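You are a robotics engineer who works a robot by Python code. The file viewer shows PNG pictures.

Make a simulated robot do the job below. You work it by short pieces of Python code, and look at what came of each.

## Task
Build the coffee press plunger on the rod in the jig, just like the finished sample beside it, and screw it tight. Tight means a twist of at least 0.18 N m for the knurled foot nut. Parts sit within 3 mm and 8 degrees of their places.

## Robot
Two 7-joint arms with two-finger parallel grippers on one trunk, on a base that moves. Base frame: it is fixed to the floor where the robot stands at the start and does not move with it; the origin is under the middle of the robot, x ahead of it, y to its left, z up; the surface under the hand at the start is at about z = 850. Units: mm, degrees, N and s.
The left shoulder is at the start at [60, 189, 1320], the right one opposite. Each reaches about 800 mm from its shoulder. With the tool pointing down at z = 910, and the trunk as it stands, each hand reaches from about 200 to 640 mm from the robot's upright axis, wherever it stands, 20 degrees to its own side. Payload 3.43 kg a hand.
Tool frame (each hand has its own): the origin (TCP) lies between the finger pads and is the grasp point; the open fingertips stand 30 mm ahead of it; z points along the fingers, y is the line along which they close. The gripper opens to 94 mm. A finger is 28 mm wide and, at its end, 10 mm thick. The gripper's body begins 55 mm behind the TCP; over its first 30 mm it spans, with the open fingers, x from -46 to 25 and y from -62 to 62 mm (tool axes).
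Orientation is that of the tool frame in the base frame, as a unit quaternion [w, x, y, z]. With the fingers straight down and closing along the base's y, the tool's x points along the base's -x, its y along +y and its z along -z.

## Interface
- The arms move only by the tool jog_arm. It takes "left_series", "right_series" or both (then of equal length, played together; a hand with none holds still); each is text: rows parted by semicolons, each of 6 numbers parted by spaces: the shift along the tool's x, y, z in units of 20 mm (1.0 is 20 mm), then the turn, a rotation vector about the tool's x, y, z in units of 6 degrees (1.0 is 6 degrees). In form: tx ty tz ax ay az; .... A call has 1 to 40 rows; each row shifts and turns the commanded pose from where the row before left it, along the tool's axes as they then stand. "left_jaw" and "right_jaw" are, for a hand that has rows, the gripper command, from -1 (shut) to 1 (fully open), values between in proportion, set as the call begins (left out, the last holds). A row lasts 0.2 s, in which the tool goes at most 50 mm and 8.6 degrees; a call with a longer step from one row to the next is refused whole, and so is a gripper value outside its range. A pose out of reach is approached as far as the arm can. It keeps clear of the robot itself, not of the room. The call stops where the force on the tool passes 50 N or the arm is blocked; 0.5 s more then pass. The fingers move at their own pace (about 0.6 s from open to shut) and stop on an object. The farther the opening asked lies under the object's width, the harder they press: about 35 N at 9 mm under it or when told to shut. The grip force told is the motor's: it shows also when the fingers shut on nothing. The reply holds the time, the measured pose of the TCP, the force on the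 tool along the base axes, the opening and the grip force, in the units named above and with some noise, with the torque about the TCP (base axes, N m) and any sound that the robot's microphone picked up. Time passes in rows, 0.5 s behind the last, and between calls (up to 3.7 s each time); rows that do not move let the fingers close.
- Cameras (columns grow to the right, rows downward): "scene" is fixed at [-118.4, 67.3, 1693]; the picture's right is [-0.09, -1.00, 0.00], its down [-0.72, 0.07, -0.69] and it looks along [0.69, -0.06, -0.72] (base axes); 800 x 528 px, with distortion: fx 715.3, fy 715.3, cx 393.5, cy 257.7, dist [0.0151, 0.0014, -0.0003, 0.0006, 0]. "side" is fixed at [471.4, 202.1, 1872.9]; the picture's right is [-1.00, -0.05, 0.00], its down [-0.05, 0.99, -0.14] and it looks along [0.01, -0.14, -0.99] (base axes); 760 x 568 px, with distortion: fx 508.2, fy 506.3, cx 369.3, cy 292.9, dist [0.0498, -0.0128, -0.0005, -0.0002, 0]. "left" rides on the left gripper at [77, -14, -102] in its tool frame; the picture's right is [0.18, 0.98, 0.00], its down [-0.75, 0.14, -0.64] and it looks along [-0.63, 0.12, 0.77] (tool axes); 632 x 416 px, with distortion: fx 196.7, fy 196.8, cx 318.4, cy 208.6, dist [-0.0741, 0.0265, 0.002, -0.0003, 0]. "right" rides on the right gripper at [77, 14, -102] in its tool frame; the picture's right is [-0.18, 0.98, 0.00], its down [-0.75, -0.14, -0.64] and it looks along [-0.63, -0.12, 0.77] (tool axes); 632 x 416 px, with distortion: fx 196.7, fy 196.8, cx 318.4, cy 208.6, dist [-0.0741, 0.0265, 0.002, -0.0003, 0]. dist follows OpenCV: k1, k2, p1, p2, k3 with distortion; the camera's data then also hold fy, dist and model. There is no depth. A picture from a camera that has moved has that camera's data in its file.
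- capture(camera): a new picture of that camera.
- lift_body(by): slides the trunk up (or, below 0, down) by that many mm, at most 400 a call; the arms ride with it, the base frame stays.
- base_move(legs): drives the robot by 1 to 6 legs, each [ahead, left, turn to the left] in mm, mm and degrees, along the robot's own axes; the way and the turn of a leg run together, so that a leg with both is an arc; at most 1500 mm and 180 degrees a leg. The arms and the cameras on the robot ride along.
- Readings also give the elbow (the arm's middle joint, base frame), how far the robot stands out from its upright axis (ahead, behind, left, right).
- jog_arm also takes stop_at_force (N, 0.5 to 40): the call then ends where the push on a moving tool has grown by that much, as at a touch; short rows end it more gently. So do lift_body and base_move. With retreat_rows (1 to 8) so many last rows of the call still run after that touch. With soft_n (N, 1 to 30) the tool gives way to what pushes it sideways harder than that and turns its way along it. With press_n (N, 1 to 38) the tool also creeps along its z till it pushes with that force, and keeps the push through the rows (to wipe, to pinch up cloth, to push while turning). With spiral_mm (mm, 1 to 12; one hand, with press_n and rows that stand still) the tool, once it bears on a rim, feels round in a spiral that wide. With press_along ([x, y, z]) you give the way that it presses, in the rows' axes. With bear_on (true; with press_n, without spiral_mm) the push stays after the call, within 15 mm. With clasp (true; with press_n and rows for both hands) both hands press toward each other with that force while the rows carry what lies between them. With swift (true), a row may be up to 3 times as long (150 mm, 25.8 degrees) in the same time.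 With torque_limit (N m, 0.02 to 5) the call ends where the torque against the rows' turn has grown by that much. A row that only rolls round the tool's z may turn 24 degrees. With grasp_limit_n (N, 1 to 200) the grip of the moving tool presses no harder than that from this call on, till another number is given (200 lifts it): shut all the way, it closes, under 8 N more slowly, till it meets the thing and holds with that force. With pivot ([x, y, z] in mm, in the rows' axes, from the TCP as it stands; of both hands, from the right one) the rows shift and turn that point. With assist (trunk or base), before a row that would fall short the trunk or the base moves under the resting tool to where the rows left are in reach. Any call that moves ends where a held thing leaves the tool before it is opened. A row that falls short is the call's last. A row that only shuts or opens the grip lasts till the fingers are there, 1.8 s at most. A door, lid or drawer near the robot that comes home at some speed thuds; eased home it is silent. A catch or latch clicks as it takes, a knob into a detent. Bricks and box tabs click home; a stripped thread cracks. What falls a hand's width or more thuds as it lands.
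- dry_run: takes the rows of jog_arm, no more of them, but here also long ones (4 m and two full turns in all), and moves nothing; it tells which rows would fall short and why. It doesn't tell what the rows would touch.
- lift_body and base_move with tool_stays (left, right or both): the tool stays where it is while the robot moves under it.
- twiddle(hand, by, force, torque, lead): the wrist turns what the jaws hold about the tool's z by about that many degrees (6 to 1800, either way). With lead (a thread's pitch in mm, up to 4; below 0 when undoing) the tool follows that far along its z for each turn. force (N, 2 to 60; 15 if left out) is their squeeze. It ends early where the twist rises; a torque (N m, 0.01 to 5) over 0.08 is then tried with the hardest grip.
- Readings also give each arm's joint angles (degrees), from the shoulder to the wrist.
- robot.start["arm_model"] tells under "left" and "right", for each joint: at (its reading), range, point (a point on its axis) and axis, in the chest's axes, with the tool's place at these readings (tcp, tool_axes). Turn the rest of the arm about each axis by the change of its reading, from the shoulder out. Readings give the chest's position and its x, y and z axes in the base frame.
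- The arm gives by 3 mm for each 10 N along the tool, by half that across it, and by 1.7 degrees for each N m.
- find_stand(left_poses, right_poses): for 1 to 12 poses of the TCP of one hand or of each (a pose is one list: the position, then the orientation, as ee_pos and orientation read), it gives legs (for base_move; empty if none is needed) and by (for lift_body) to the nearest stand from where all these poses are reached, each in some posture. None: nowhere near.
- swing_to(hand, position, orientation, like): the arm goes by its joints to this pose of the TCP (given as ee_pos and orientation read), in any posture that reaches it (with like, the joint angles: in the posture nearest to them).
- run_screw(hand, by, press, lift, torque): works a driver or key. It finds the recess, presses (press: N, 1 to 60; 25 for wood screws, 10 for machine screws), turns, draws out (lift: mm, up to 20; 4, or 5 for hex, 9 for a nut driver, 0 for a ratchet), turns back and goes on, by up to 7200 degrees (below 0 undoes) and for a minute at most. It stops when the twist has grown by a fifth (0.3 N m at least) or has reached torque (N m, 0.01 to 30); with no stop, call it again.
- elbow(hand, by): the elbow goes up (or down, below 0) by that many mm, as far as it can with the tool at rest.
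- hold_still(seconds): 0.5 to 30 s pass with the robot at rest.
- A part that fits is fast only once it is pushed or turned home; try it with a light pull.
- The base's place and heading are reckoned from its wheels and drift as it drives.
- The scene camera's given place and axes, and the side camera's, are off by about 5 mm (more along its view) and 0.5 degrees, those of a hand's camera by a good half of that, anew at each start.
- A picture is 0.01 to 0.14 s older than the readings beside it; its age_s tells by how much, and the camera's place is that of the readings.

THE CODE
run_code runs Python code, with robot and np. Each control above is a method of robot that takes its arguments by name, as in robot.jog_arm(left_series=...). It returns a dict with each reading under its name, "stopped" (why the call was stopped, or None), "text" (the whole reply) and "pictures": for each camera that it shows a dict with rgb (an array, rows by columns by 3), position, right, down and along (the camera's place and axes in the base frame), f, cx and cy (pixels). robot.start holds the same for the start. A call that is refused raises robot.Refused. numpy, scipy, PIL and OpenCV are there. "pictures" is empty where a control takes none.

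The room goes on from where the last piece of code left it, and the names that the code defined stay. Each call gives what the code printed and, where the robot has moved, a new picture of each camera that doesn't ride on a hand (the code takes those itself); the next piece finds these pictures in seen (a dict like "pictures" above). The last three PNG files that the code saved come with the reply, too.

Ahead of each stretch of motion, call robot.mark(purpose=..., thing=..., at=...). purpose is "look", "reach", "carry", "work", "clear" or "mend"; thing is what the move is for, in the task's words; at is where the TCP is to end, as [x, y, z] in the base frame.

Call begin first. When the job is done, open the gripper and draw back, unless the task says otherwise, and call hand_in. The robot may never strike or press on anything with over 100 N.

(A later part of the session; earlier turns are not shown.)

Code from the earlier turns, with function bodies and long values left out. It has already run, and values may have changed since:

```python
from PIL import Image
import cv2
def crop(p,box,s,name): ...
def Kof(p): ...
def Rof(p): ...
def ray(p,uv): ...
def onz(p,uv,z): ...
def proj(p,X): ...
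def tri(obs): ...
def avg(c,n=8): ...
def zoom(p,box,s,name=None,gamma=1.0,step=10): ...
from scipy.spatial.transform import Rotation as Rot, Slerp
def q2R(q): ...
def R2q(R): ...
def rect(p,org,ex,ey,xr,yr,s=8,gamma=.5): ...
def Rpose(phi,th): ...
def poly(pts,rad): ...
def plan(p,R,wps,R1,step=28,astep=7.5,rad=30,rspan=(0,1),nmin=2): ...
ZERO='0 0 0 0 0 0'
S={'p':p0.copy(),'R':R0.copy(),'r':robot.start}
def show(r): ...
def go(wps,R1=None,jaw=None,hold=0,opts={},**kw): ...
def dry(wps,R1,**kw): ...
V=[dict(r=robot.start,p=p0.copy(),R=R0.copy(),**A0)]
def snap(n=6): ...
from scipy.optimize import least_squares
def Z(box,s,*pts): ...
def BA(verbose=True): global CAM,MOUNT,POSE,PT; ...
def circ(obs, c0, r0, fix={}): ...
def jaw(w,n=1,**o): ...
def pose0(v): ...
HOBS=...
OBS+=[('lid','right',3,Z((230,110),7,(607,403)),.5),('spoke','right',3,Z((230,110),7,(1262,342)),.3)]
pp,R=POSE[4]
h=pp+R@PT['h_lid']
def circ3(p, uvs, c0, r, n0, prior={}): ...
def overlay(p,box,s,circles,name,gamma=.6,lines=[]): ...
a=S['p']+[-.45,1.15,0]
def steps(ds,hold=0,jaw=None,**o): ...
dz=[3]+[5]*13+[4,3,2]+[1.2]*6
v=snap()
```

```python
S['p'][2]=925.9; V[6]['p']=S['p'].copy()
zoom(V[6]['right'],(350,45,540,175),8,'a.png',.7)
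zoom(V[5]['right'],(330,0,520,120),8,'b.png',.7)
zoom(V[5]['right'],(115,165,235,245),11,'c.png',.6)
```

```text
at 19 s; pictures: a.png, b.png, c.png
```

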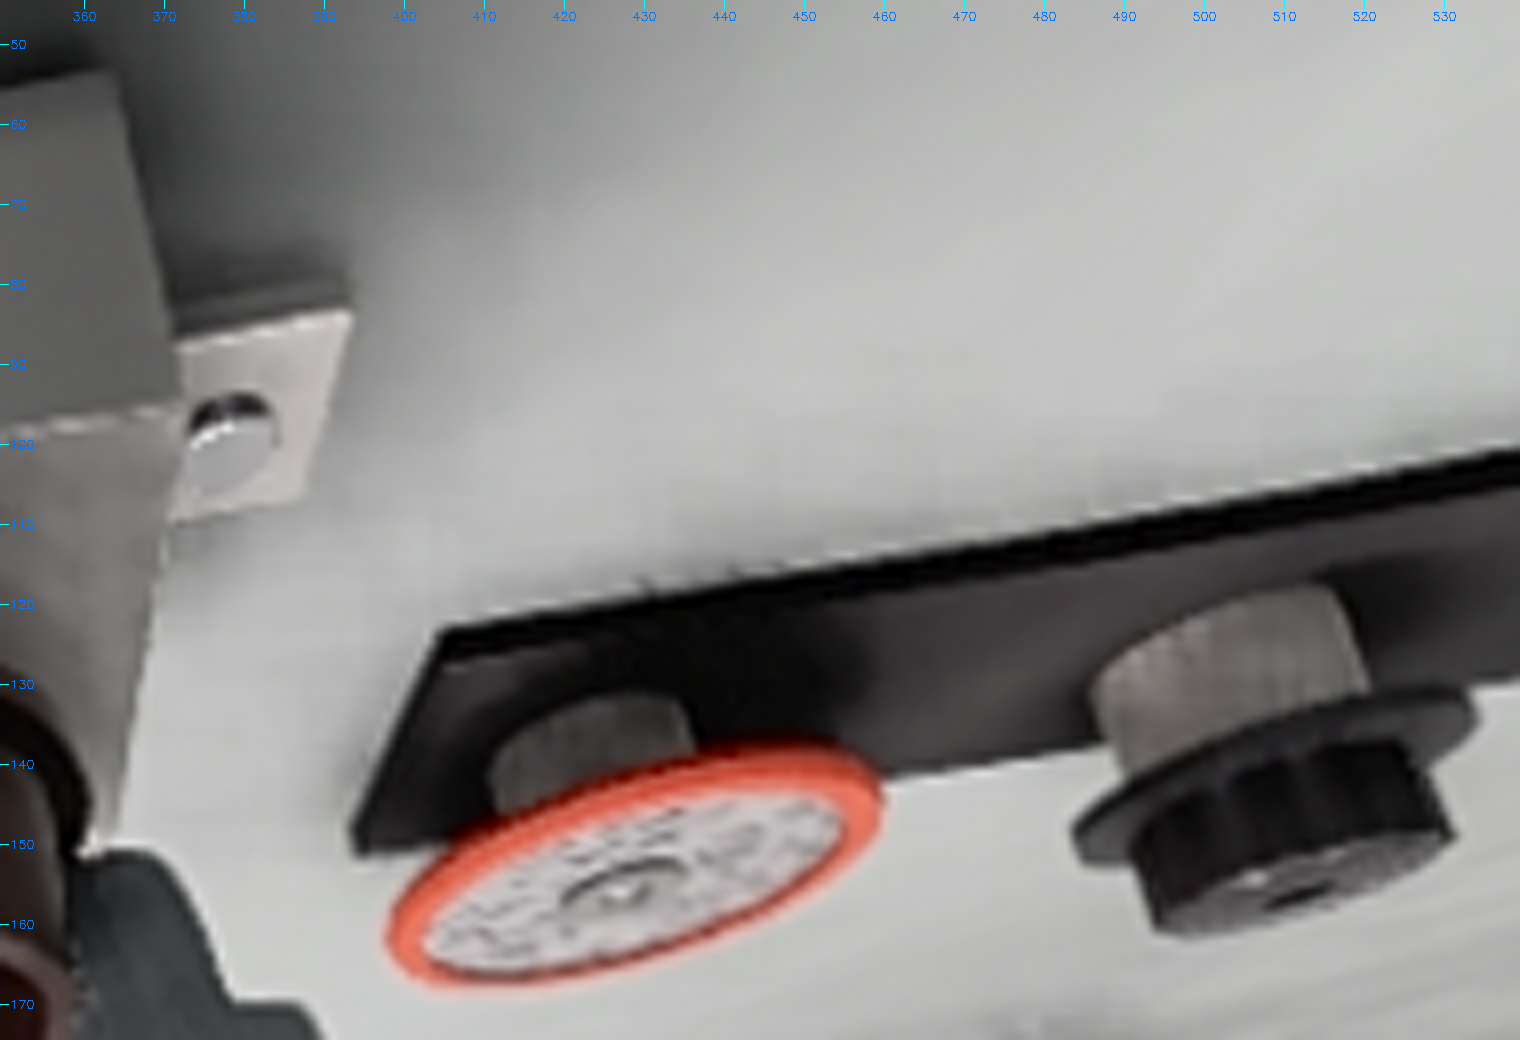

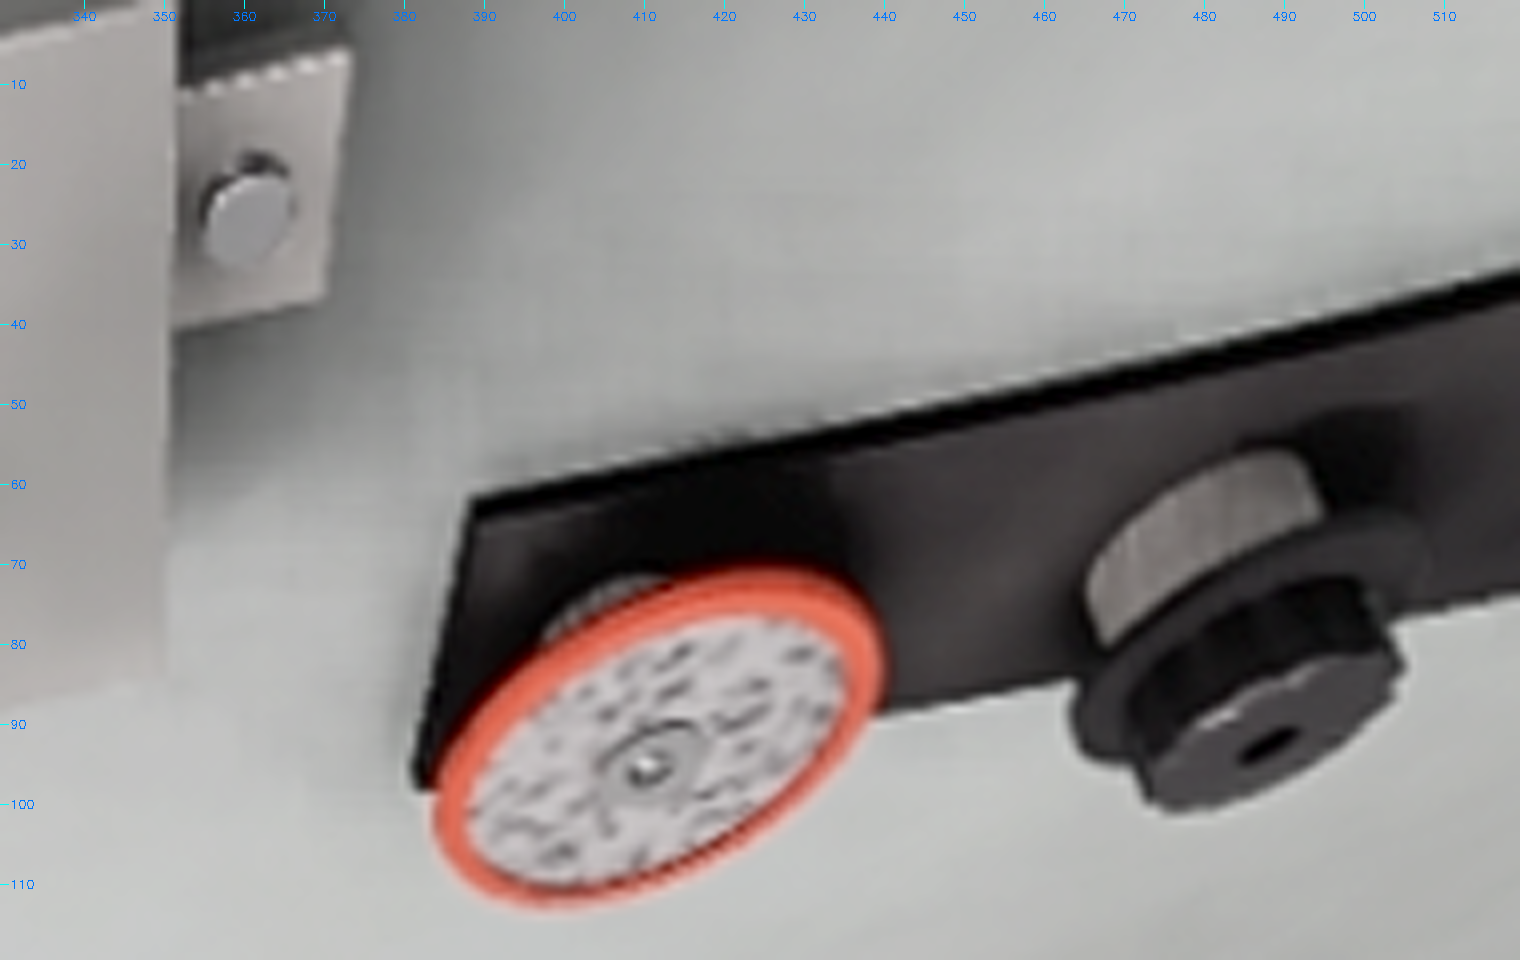

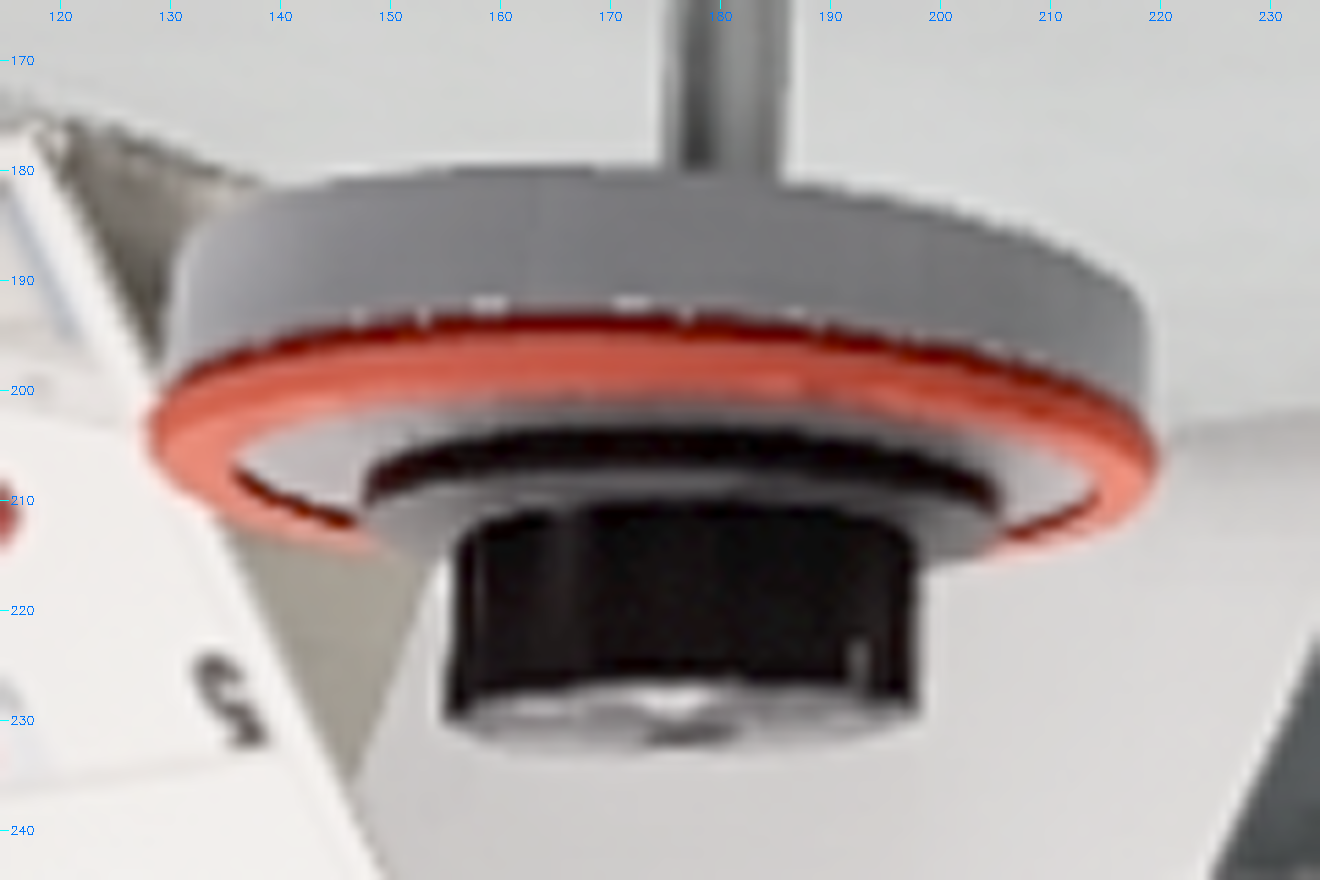

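```python
b6=(350,45);b5=(330,0)
OBS+=[('bolt','right',6,Z(b6,8,(231,458)),.4),('jig_near','right',6,Z(b6,8,(184,410)),.5),('rack_nr','right',6,Z(b6,8,(443,663)),.6),('mesh','right',6,Z(b6,8,(623,890)),.4),('nut','right',6,Z(b6,8,(1303,897)),.4),('jig_far','right',6,Z(b6,8,(115,833)),.7),
('bolt','right',5,Z(b5,8,(248,219)),.4),('rack_nr','right',5,Z(b5,8,(472,520)),.6),('mesh','right',5,Z(b5,8,(651,765)),.4),('nut','right',5,Z(b5,8,(1269,745)),.4),('jig_far','right',5,Z(b5,8,(166,675)),.7),
('snut','right',5,Z((115,165),11,(678,736)),.4),('tip','right',5,Z((255,50),7,(454,1027)),.4),('shoulder','right',5,Z((255,50),7,(432,830)),.4),('base','right',5,Z((255,50),7,(346,112)),.5),('tip','side',5,Z((335,105),12,(407,441)),.3)]
HOBS+=[('h_lid','right',5,Z((255,50),7,(433,823)),.3),('h_lid','side',5,Z((335,105),12,(406,508)),.4)]
BA()
sr=Z((100,90),5,(152,545),(200,512),(280,499),(460,504),(540,525),(595,562),(540,590),(470,598),(300,593),(210,575))
L=PT['snut'];print('sample rim',circ([(CAM['right',6],sr)],[L[0],L[1],907],28,{0:(L[0],.3),1:(L[1],.3)}))
mr=Z((100,90),5,(880,452),(930,398),(1020,364),(1150,345),(1240,356),(1295,400),(1260,452),(1170,488),(1040,502),(950,495))
L=PT['base'];print('my rim',circ([(CAM['right',6],mr)],[L[0],L[1],907],28,{0:(L[0],.3),1:(L[1],.3)}))
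L=PT['snut'];fx={0:(L[0],.2),1:(L[1],.2)};b=(115,165)
for nm,pts,z,rr in [('spoke low',[(178,255),(250,198),(400,172),(560,165),(800,183),(1000,225),(1100,268),(1146,318)],976,29),('ring top far',[(152,450),(230,515),(340,548),(1010,555),(1100,525),(1156,475)],989,29),('flange low',[(368,480),(450,443),(640,425),(850,442),(960,468),(998,495)],990,18),('flange top',[(365,505),(450,478),(640,466),(850,483),(960,505),(1000,525)],993,18),('nut top',[(445,718),(520,690),(680,678),(850,686),(920,712),(830,745),(680,755),(520,745)],1006,13)]:
    print(nm,circ([(CAM['right',5],Z(b,11,*pts))],[L[0],L[1],z],rr,fx))
```

```text
cost 42.7 n 137 mount [-0.88 -0.4   4.72 -0.06  0.68 -0.18] scene [ 1.58 -3.12 -4.77 -0.38  0.1  -0.34] side [-5.29  4.84  0.08 -0.16  0.09 -0.27]
  base [ 492.4 -192.   883.4] [0.8 0.4 1. ]
  bolt [ 484.1 -140.8  855.1] [0.8 0.4 0.8]
  jig_far [ 521.6 -146.9  877. ] [0.9 0.4 0.9]
  jig_near [ 452.1 -158.8  877.5] [0.8 0.4 0.8]
  lid [516.9  86.5 887.6] [0.7 0.5 0.6]
  mesh [543.9 -71.6 874.9] [0.7 0.4 0.5]
  nut [530.4   7.6 888.7] [0.6 0.4 0.5]
  rack_far [521.7 208.5 852.9] [1.3 0.9 2.1]
  rack_near [472.8 200.1 853.7] [0.8 0.9 1. ]
  rack_nr [ 524.8 -100.1  851.4] [1.1 0.6 1.1]
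  shoulder [ 492.5 -192.   976.8] [0.8 0.4 0.7]
  snut [ 510.5 -301.6 1007.8] [1.1 0.8 0.7]
  spoke [503.6 165.4 880.9] [0.7 0.6 0.6]
  tip [ 492.4 -192.   997.5] [0.8 0.4 0.6]
  h_lid [ 9.3 -0.3 27.3] [0.4 0.2 0.7]
  view 0 true-cmd [ 0.6   0.58 -0.25] [ 0.   -0.1   0.08]
  view 1 true-cmd [-0.28 -1.1  -1.34] [-0.14  0.06 -0.15]
  view 2 true-cmd [ 0.77 -0.08  0.86] [-0.08  0.02 -0.1 ]
  view 3 true-cmd [-0.1  -0.34  0.52] [-0.03  0.18 -0.03]
  view 4 true-cmd [-0.41 -0.87  0.67] [-0.09  0.16 -0.08]
  view 5 true-cmd [ 0.31 -0.64 -0.61] [-0.11  0.21 -0.04]
  view 6 true-cmd [ 0.04 -0.77  0.43] [-0.09  0.15 -0.17]
  big ('shoulder', 'side', 0) [ 0.  -1.1]
  big ('jig_far', 'right', 6) [-0.7  4.4]
sample rim (array([ 510.68, -301.38,  907.21,   28.87]), 0.43)
my rim (array([ 492.35, -191.6 ,  907.19,   28.25]), 0.53)
spoke low (array([ 510.69, -301.38,  977.47,   28.92]), 0.28)
ring top far (array([ 510.75, -301.28,  990.67,   29.25]), 0.64)
flange low (array([ 510.7 , -301.36,  990.91,   18.63]), 0.38)
flange top (array([ 510.57, -301.56,  993.76,   19.33]), 0.36)
nut top (array([ 510.77, -301.21, 1006.84,   16.01]), 1.5)
at 19 s; pictures: none, as the robot has not moved
```

```python
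OBS=[o for o in OBS if o[:3] not in [('jig_far','right',6),('shoulder','side',0)]]
def go(wps,R1=None,jaw=None,hold=0,lead=0,opts={},**kw):
    R1=S['R'] if R1 is None else R1
    rows=[ZERO]*lead+plan(S['p'],S['R'],wps,R1,**kw)+[ZERO]*hold
    a=dict(right_series='; '.join(rows),**opts)
    if jaw is not None: a['right_jaw']=float(np.clip(jaw/47-1,-1,1))
    r=robot.jog_arm(**a)
    S['p']=np.array(wps[-1],float);S['R']=R1
    show(r)
    if r['stopped']: print(r['text'][:300])
    for l in r['text'].split('\n'):
        if 'sound' in l or 'heard' in l: print(l)
    return r
back=np.array([430,-200,972.])
robot.mark(purpose='clear',thing='lid',at=back.tolist())
r=go([back],jaw=76,lead=1,step=24)
assert not r['stopped']
Rs=Rpose(38,12)
g_sp=np.array([503.6,165.9,876.4])-Rs@np.array([0,0,20])
pre=g_sp+[-3,-3,42]
robot.mark(purpose='reach',thing='spoked plate',at=g_sp.tolist())
r=go([[430,-90,976],pre+[-16,-35,22],pre],Rs,step=38,rad=[50,30],rspan=(.2,.97))
v=snap()
zoom(v['right'],(0,0,632,416),2,'a.png',.7,50)
zoom(v['right'],(245,85,395,205),9,'b.png',.9)
```

```text
stopped None t 20.4 pos [430.2, -201.6, 973.7] cmd [ 430. -200.  972.] rot err [-0.17  0.39 -0.09]
 F [-0.3, -0.8, -0.1] M [0.01, 0.01, 0.02] w 76.1 gf 0.1 J [8.0, 44.2, 43.8, 104.1, -14.3, -49.4, -4.9] chest [0.5, 1.2, 1322.6]
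stopped None t 23.7 pos [469.4, 83.2, 966.3] cmd [497.3 160.3 938. ] rot err [ 3.   -6.7  -7.66]
 F [-0.6, 0.3, 0.1] M [0.04, 0.0, 0.0] w 76.1 gf 0.1 J [-34.4, 70.8, -5.2, 97.3, 51.4, -3.3, -47.8] chest [0.6, 1.5, 1321.6]
view 7 cam in cmd tool [ 149.5  -14.9 -132.4]
at 24 s; pictures: scene, side, a.png, b.png
```

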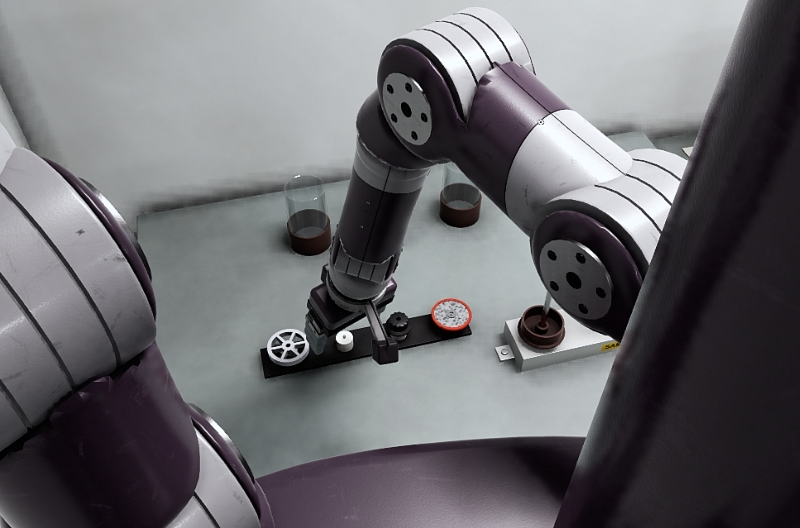

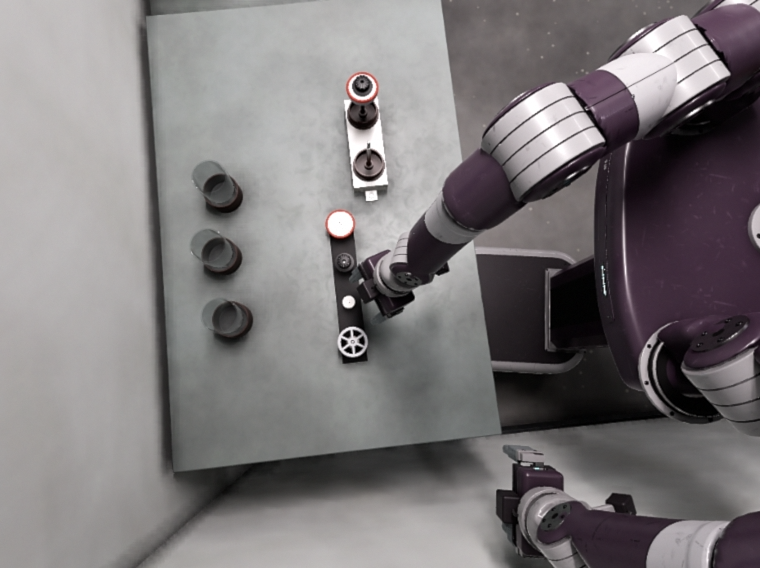

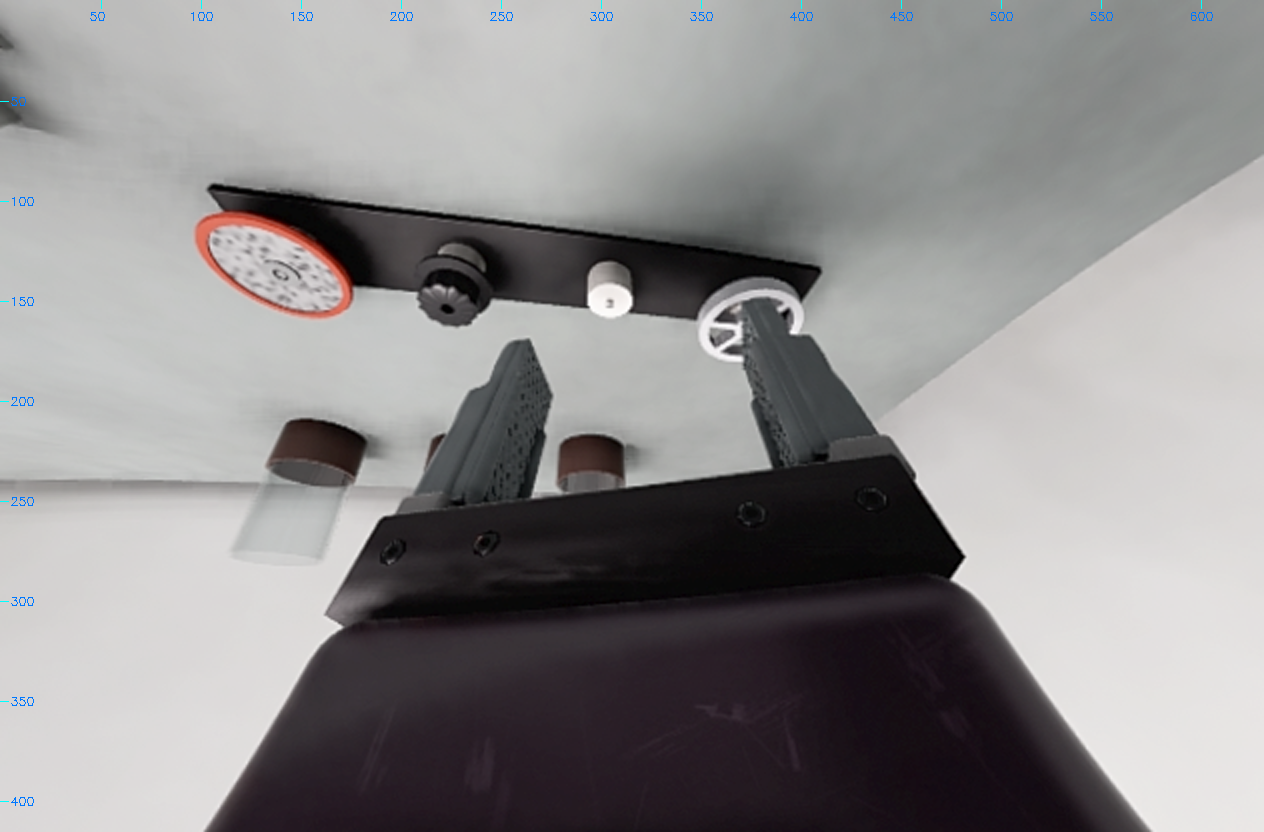

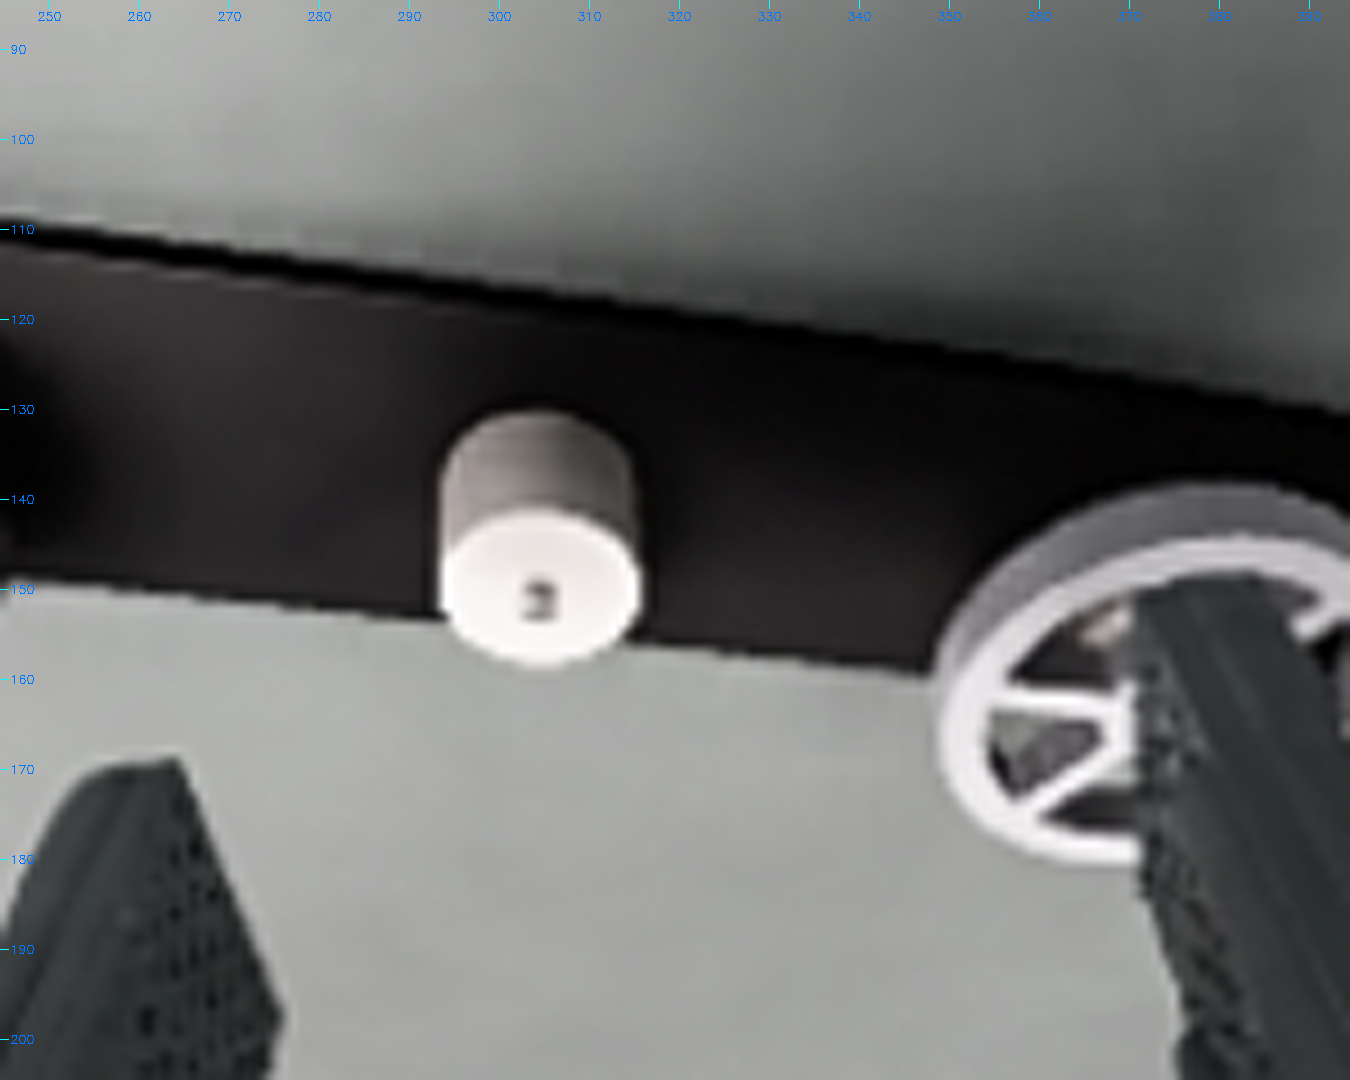

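```python
print(r['text'])
print(robot.dry_run(right_series=ZERO)['text'])
```

```text
time: 23.7
left_ee_pos: [253.3, 367.8, 1135.4]
left_orientation: [-0.001, -0.001, 1.0, -0.001]
left_force: [-0.4, 0.6, 0.4]
left_moment: [0.0, 0.04, 0.0]
left_grip_width: 93.7
left_gripper_force: 0.0
left_joint angles: [42.7, 7.4, 29.3, 124.9, 0.0, 18.5, -42.7]
left_elbow: [163.6, 285.9, 1586.0]
right_ee_pos: [469.4, 83.2, 966.3]
right_orientation: [0.164, -0.259, 0.951, 0.033]
right_force: [-0.6, 0.3, 0.1]
right_moment: [0.04, 0.0, 0.0]
right_grip_width: 76.1
right_gripper_force: 0.1
right_joint angles: [-34.4, 70.8, -5.2, 97.3, 51.4, -3.3, -47.8]
right_elbow: [316.1, -11.6, 1409.7]
right hand out of reach, approached as far as the arm can: row 11 (row 11: the arm can't take that pose from this posture; short by 4.0 mm and 1.0 degrees)
right joints allow a turn about the tool's z of: [330.0, -120.0]
trunk travel left (down, up): [-895.0, 95.0]
robot x, y, heading: [-0.5, -0.8, -0.2]
stands out: [514.0, 230.0, 430.0, 278.0]
chest position: [0.6, 1.5, 1321.6]
chest axes: [[1.0, 0.0, -0.0014], [0.0, 1.0, -0.0015], [0.0014, 0.0015, 1.0]]
every row is in reach
at 24 s; pictures: scene, side
```

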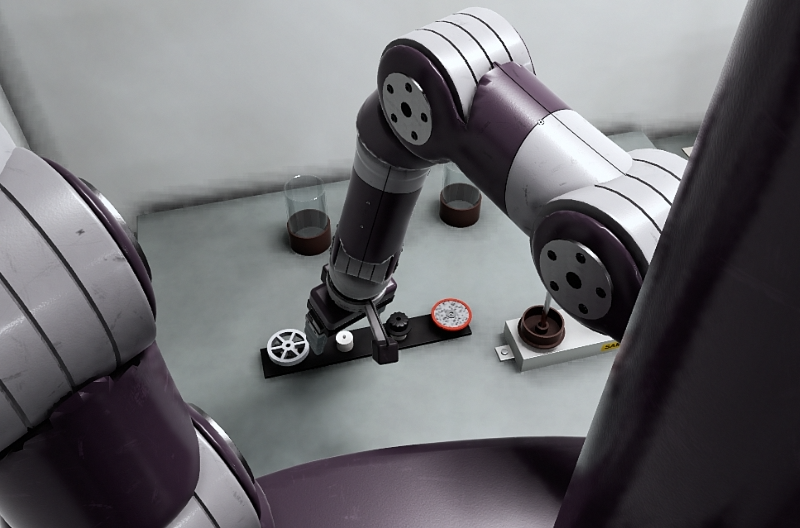

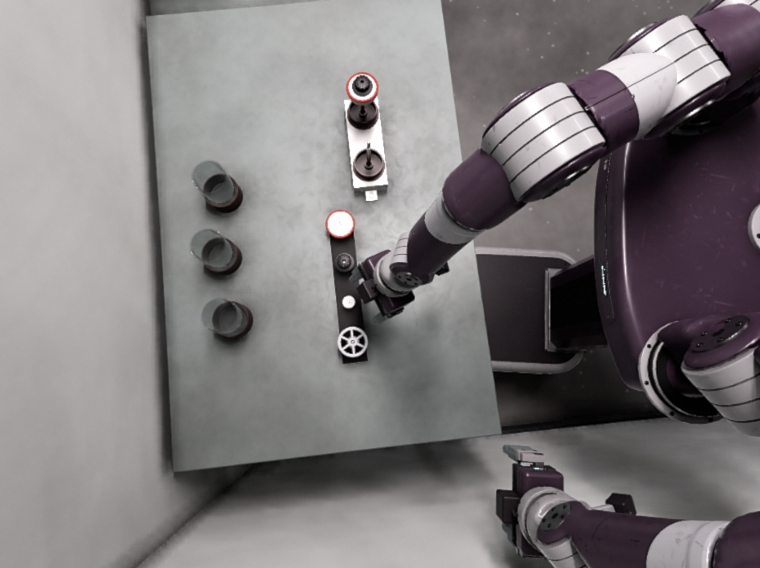

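```python
AM=robot.start['arm_model']['right']
def FK(q,r=None):
    r=r or S['r']
    R=np.eye(3);t=np.zeros(3)
    for a,p,ax,qi in zip(AM['at'],AM['point'],AM['axis'],q):
        Ri=Rot.from_rotvec(np.array(ax)/np.linalg.norm(ax)*np.radians(qi-a)).as_matrix();ti=np.array(p)-Ri@np.array(p)
        t=R@ti+t;R=R@Ri
    C=np.array(r['chest axes']).T
    return np.array(r['chest position'])+C@(R@np.array(AM['tcp'])+t),C@R@np.array(AM['tool_axes']).T
for i,v in enumerate(V):
    p,R=FK(v['r']['right_joint angles'],v['r']);print(i,(p-v['p']).round(1),(p-v['r']['right_ee_pos']).round(1),np.degrees(Rot.from_matrix(R@q2R(v['r']['right_orientation']).T).as_rotvec()).round(2))
def IK(p,R,q0):
    q0=np.array(q0,float);rg=np.array(AM['range'])
    def res(q):
        a,B=FK(q);return np.r_[a-p,np.degrees(Rot.from_matrix(B@R.T).as_rotvec())*4,(q-q0)*.005]
    s=least_squares(res,q0,bounds=(rg[:,0]+2,rg[:,1]-2));return s.x,np.abs(s.fun[:6]).max()
def azi(p): return np.degrees(np.arctan2(p[1]+188.3,p[0]-59.8))
qn=np.array(S['r']['right_joint angles'])
for th in [4,6,8,12]:
    c=np.array([503.6,165.4,876.4]);R=Rpose(azi(c),th);g=c-R@[0,0,20]
    q,e=IK(g+[0,0,40],R,[-38,75,0,70,0,25,0]);q2,e2=IK(g,R,q)
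    c=PT['tip'];R=Rpose(azi(c),th);q3,e3=IK(c-R@[0,0,20],R,[0,50,5,100,0,25,0])
    print(th,q.round(0),round(e,1),q2.round(0),round(e2,1),q3.round(0),round(e3,1))
    print('   ',[FK(qn+(q-qn)*t)[0].round(0).tolist() for t in (.25,.5,.75,1)])
```

```text
0 [ 0.2 -0.2 -0.3] [ 0.2 -0.2 -0.3] [-0.01  0.1   0.01]
1 [-0.9 -1.1 -0.1] [-1.1  0.6  0.6] [ 0.08 -0.05 -0.01]
2 [-0.6 -0.7  1.9] [-1.9  0.2  1.3] [-0.   -0.06 -0.14]
3 [-1.5 -0.2  1.5] [-2.5  0.4  0.3] [ 0.12 -0.19  0.02]
4 [-1.2 -1.2  1.9] [-1.3 -0.1  0.5] [ 0.02 -0.22  0.03]
5 [-1.2 -1.2  0.9] [-1.9  0.1  1.2] [ 0.05 -0.19 -0.  ]
6 [-1.1 -0.7  2.1] [-1.2  1.6  0.8] [ 0.06 -0.19  0.06]
7 [-29.4 -80.2  28.1] [-1.5 -3.  -0.2] [-0.01 -0.01 -0.05]
4 [-39.  95.  -8.  42.   0.  47.  -0.] 0.0 [-39. 109. -12.  26.   0.  53.  -0.] 0.6 [ 1. 55.  6. 97.  0. 18. -0.] 0.0
    [[478.0, 135.0, 955.0], [483.0, 166.0, 945.0], [489.0, 174.0, 938.0], [503.0, 165.0, 936.0]]
6 [-39.  92.  -7.  47.   0.  42.  -0.] 0.0 [-39. 103.  -9.  35.   0.  45.  -0.] 0.0 [ 1. 54.  7. 99.  0. 14. -0.] 0.0
    [[477.0, 131.0, 956.0], [482.0, 160.0, 947.0], [488.0, 170.0, 939.0], [502.0, 164.0, 936.0]]
8 [-39.  89.  -5.  51.   0.  37.  -0.] 0.0 [-39.  99.  -7.  41.   0.  39.  -0.] 0.0 [  1.  53.   8. 100.   0.  11.  -0.] 0.0
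    [[477.0, 127.0, 956.0], [481.0, 155.0, 948.0], [488.0, 167.0, 940.0], [501.0, 164.0, 936.0]]
12 [-39.  85.  -3.  58.   0.  28.  -0.] 0.0 [-39.  94.  -4.  50.   0.  29.  -0.] 0.0 [  1.  51.  10. 103.   1.   4.  -1.] 0.0
    [[476.0, 120.0, 957.0], [481.0, 147.0, 949.0], [488.0, 160.0, 941.0], [500.0, 163.0, 936.0]]
at 24 s; pictures: none, as the robot has not moved
```

```python
c=np.array([503.6,165.9,876.4]);Rs=Rpose(azi(c),7);g_sp=c-Rs@[0,0,20];pre=g_sp+[0,0,34]
q,e=IK(pre,Rs,[-38,75,0,70,0,25,0])
r=robot.swing_to(hand='right',position=pre.tolist(),orientation=R2q(Rs),like=q.tolist())
S['p']=pre.copy();S['R']=Rs;show(r);print(r['text'])
v=snap()
zoom(v['right'],(0,0,632,416),2,'a.png',.7,50)
zoom(v['right'],(245,85,395,205),9,'b.png',.9)
```

```text
stopped None t 25.4 pos [502.3, 163.3, 930.1] cmd [501.7 164.4 930.3] rot err [-0.22 -0.12  0.  ]
 F [0.3, -0.4, -0.4] M [-0.01, -0.01, 0.03] w 76.1 gf 0.1 J [-38.6, 96.7, -16.4, 53.5, -0.3, 39.1, 0.4] chest [0.6, 1.7, 1321.6]
time: 25.4
left_ee_pos: [253.2, 367.7, 1135.4]
left_orientation: [-0.001, -0.001, 1.0, -0.001]
left_force: [0.2, -0.1, 0.2]
left_moment: [-0.01, 0.02, -0.01]
left_grip_width: 93.7
left_gripper_force: 0.1
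left_joint angles: [42.7, 7.3, 29.3, 124.9, 0.0, 18.5, -42.7]
left_elbow: [163.6, 285.9, 1586.0]
right_ee_pos: [502.3, 163.3, 930.1]
right_orientation: [0.058, -0.33, 0.942, 0.018]
right_force: [0.3, -0.4, -0.4]
right_moment: [-0.01, -0.01, 0.03]
right_grip_width: 76.1
right_gripper_force: 0.1
right_joint angles: [-38.6, 96.7, -16.4, 53.5, -0.3, 39.1, 0.4]
right_elbow: [308.6, 10.1, 1296.5]
trunk travel left (down, up): [-895.0, 95.0]
robot x, y, heading: [-0.5, -0.8, -0.2]
stands out: [547.0, 230.0, 430.0, 279.0]
chest position: [0.6, 1.7, 1321.6]
chest axes: [[1.0, 0.0, -0.0014], [0.0, 1.0, -0.0016], [0.0014, 0.0016, 1.0]]
view 8 cam in cmd tool [  75.9   15.9 -100.9]
at 25 s; pictures: scene, side, a.png, b.png
```

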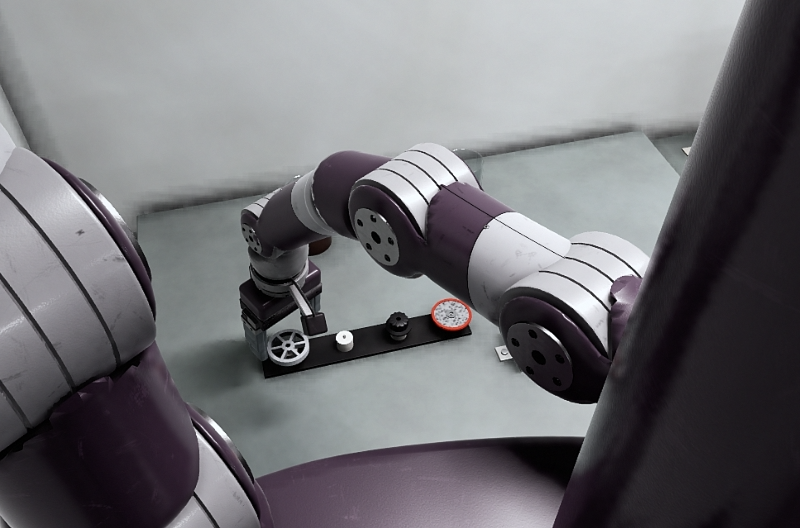

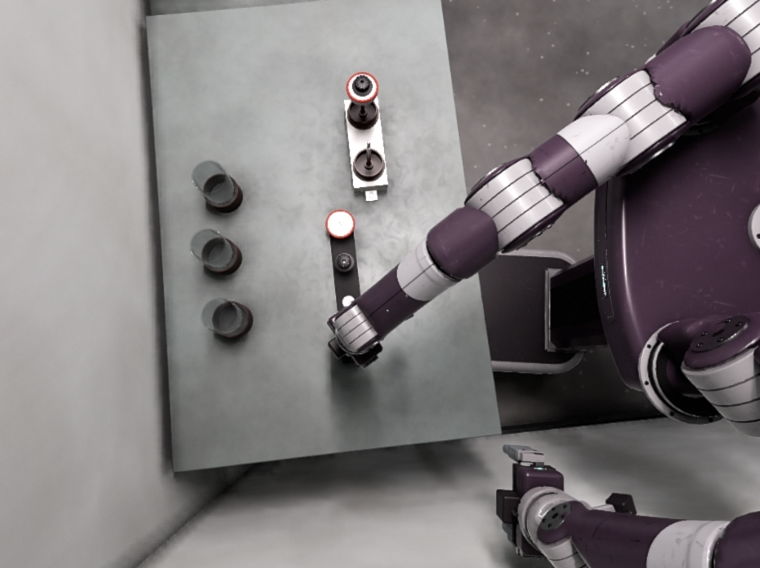

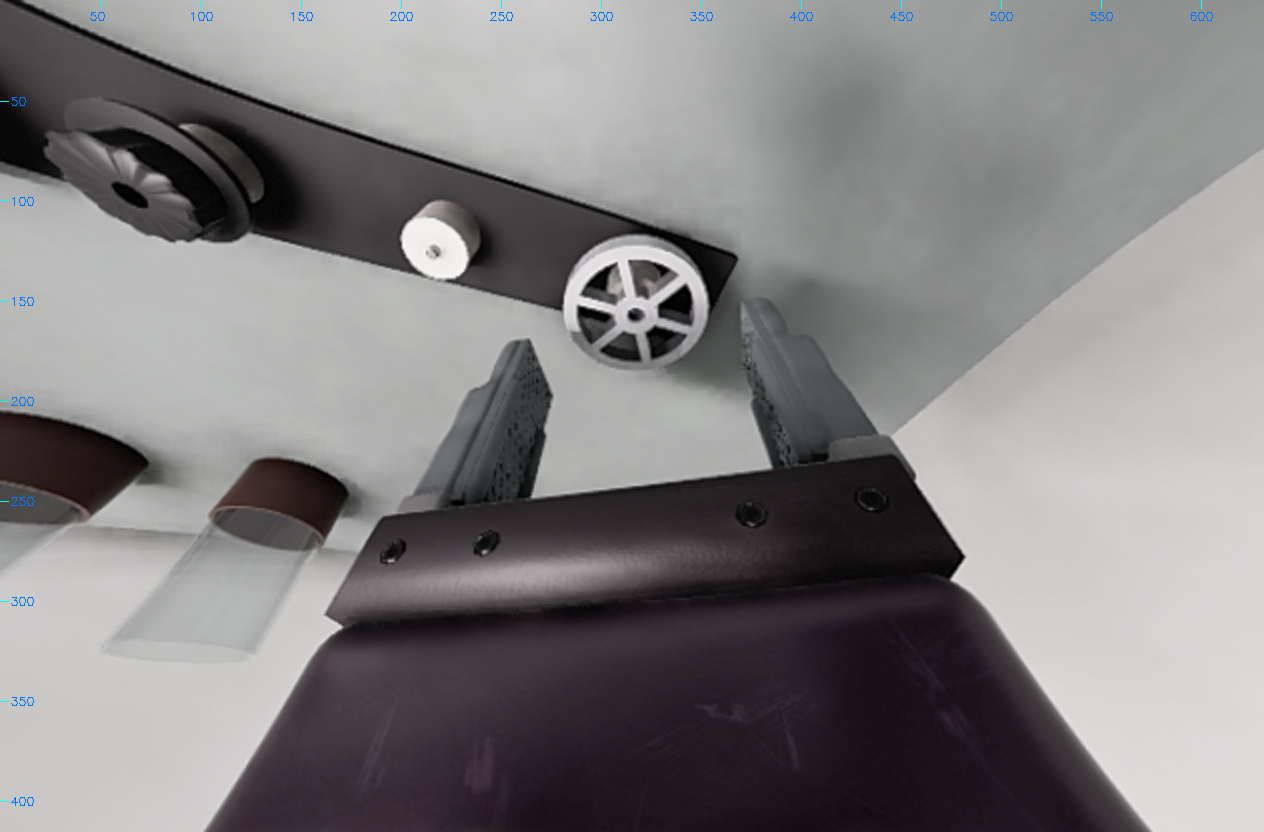

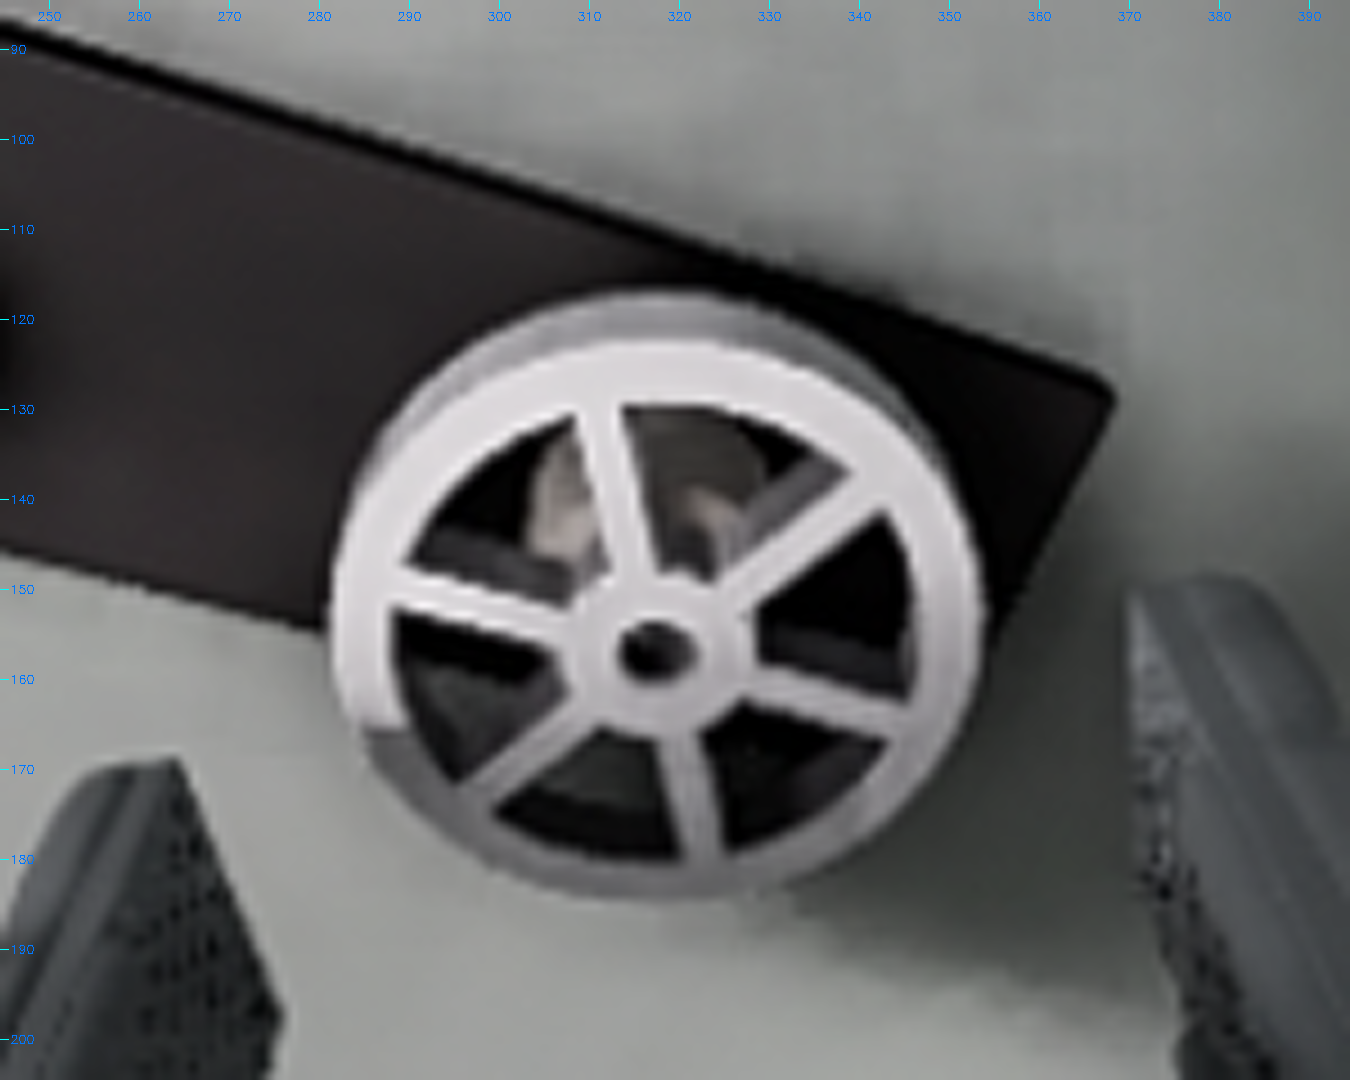

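```python
def pose0(v):
    r=v['r']; Rr=q2R(r['right_orientation']); pf,Rf=FK(r['right_joint angles'],r)
    R=Rot.from_matrix([v['R'],Rr,Rf]).mean(weights=[.25,.4,.35]).as_matrix()
    pc=v['right']['position']-R@np.array([77.0,14.4,-101.8])
    return .3*(v['p']+[0,-.7,.3])+.2*np.array(r['right_ee_pos'])+.2*pc+.3*(pf+[1.1,0,-.8]),R
OBS+=[('spoke','right',8,Z((245,85),9,(657,654)),.25),('rack_near','right',8,Z((245,85),9,(1119,402)),.6),('nut','right',8,Z((0,0),2,(129,195)),.8)]
BA(False);print(PT['spoke'],POSE[8][0]-S['p'])
def safe(wps,R1=None,**kw):
    pk={k:v for k,v in kw.items() if k in('step','astep','rad','rspan','nmin')}
    t=robot.dry_run(right_series='; '.join(plan(S['p'],S['R'],wps,S['R'] if R1 is None else R1,**pk)))['text']
    assert 'every row is in reach' in t,t
    r=go(wps,R1,**kw)
    assert 'out of reach' not in r['text'],r['text']
    return r
d=PT['spoke']-[0,0,4.5]-(POSE[8][0]+POSE[8][1]@[0,0,20]);print(d)
assert np.abs(d[:2]).max()<3
r=safe([S['p']+d],step=14)
snap()
r=jaw(0,2)
v=snap()
zoom(V[-2]['right'],(245,125,395,245),8,'a.png',.9)
zoom(v['right'],(245,125,395,245),8,'b.png',.9)
```

```text
cost 32.0 n 139 mount [-1.03 -0.44  4.44 -0.06  0.58 -0.13] scene [ 1.44 -3.19 -5.86 -0.3   0.12 -0.37] side [-4.72  5.62 -1.44 -0.06  0.02 -0.24]
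[502.75679402 164.2378475  881.11872071] [1.06794482 0.20587183 0.19006634]
[ -1.95592207  -1.81988028 -33.97206363]
stopped None t 26.7 pos [500.4, 164.7, 896.7] cmd [499.7 162.6 896.3] rot err [-0.22 -0.12  0.  ]
 F [-0.6, -0.8, -0.3] M [0.0, 0.02, 0.02] w 76.1 gf 0.0 J [-38.7, 103.1, -15.7, 45.4, -0.3, 40.1, 0.4] chest [0.6, 1.7, 1321.6]
view 9 cam in cmd tool [  75.6   15.9 -100.6]
stopped None t 28.4 pos [500.7, 163.5, 897.0] cmd [499.7 162.6 896.3] rot err [-0.29  0.1  -0.14]
 F [0.2, 0.2, 0.6] M [0.0, -0.03, 0.01] w 56.6 gf 26.5 J [-38.7, 103.0, -15.6, 45.4, -0.3, 40.2, 0.4] chest [0.6, 1.7, 1321.6]
view 10 cam in cmd tool [  77.5   15.7 -100.6]
at 28 s; pictures: scene, side, a.png, b.png
```

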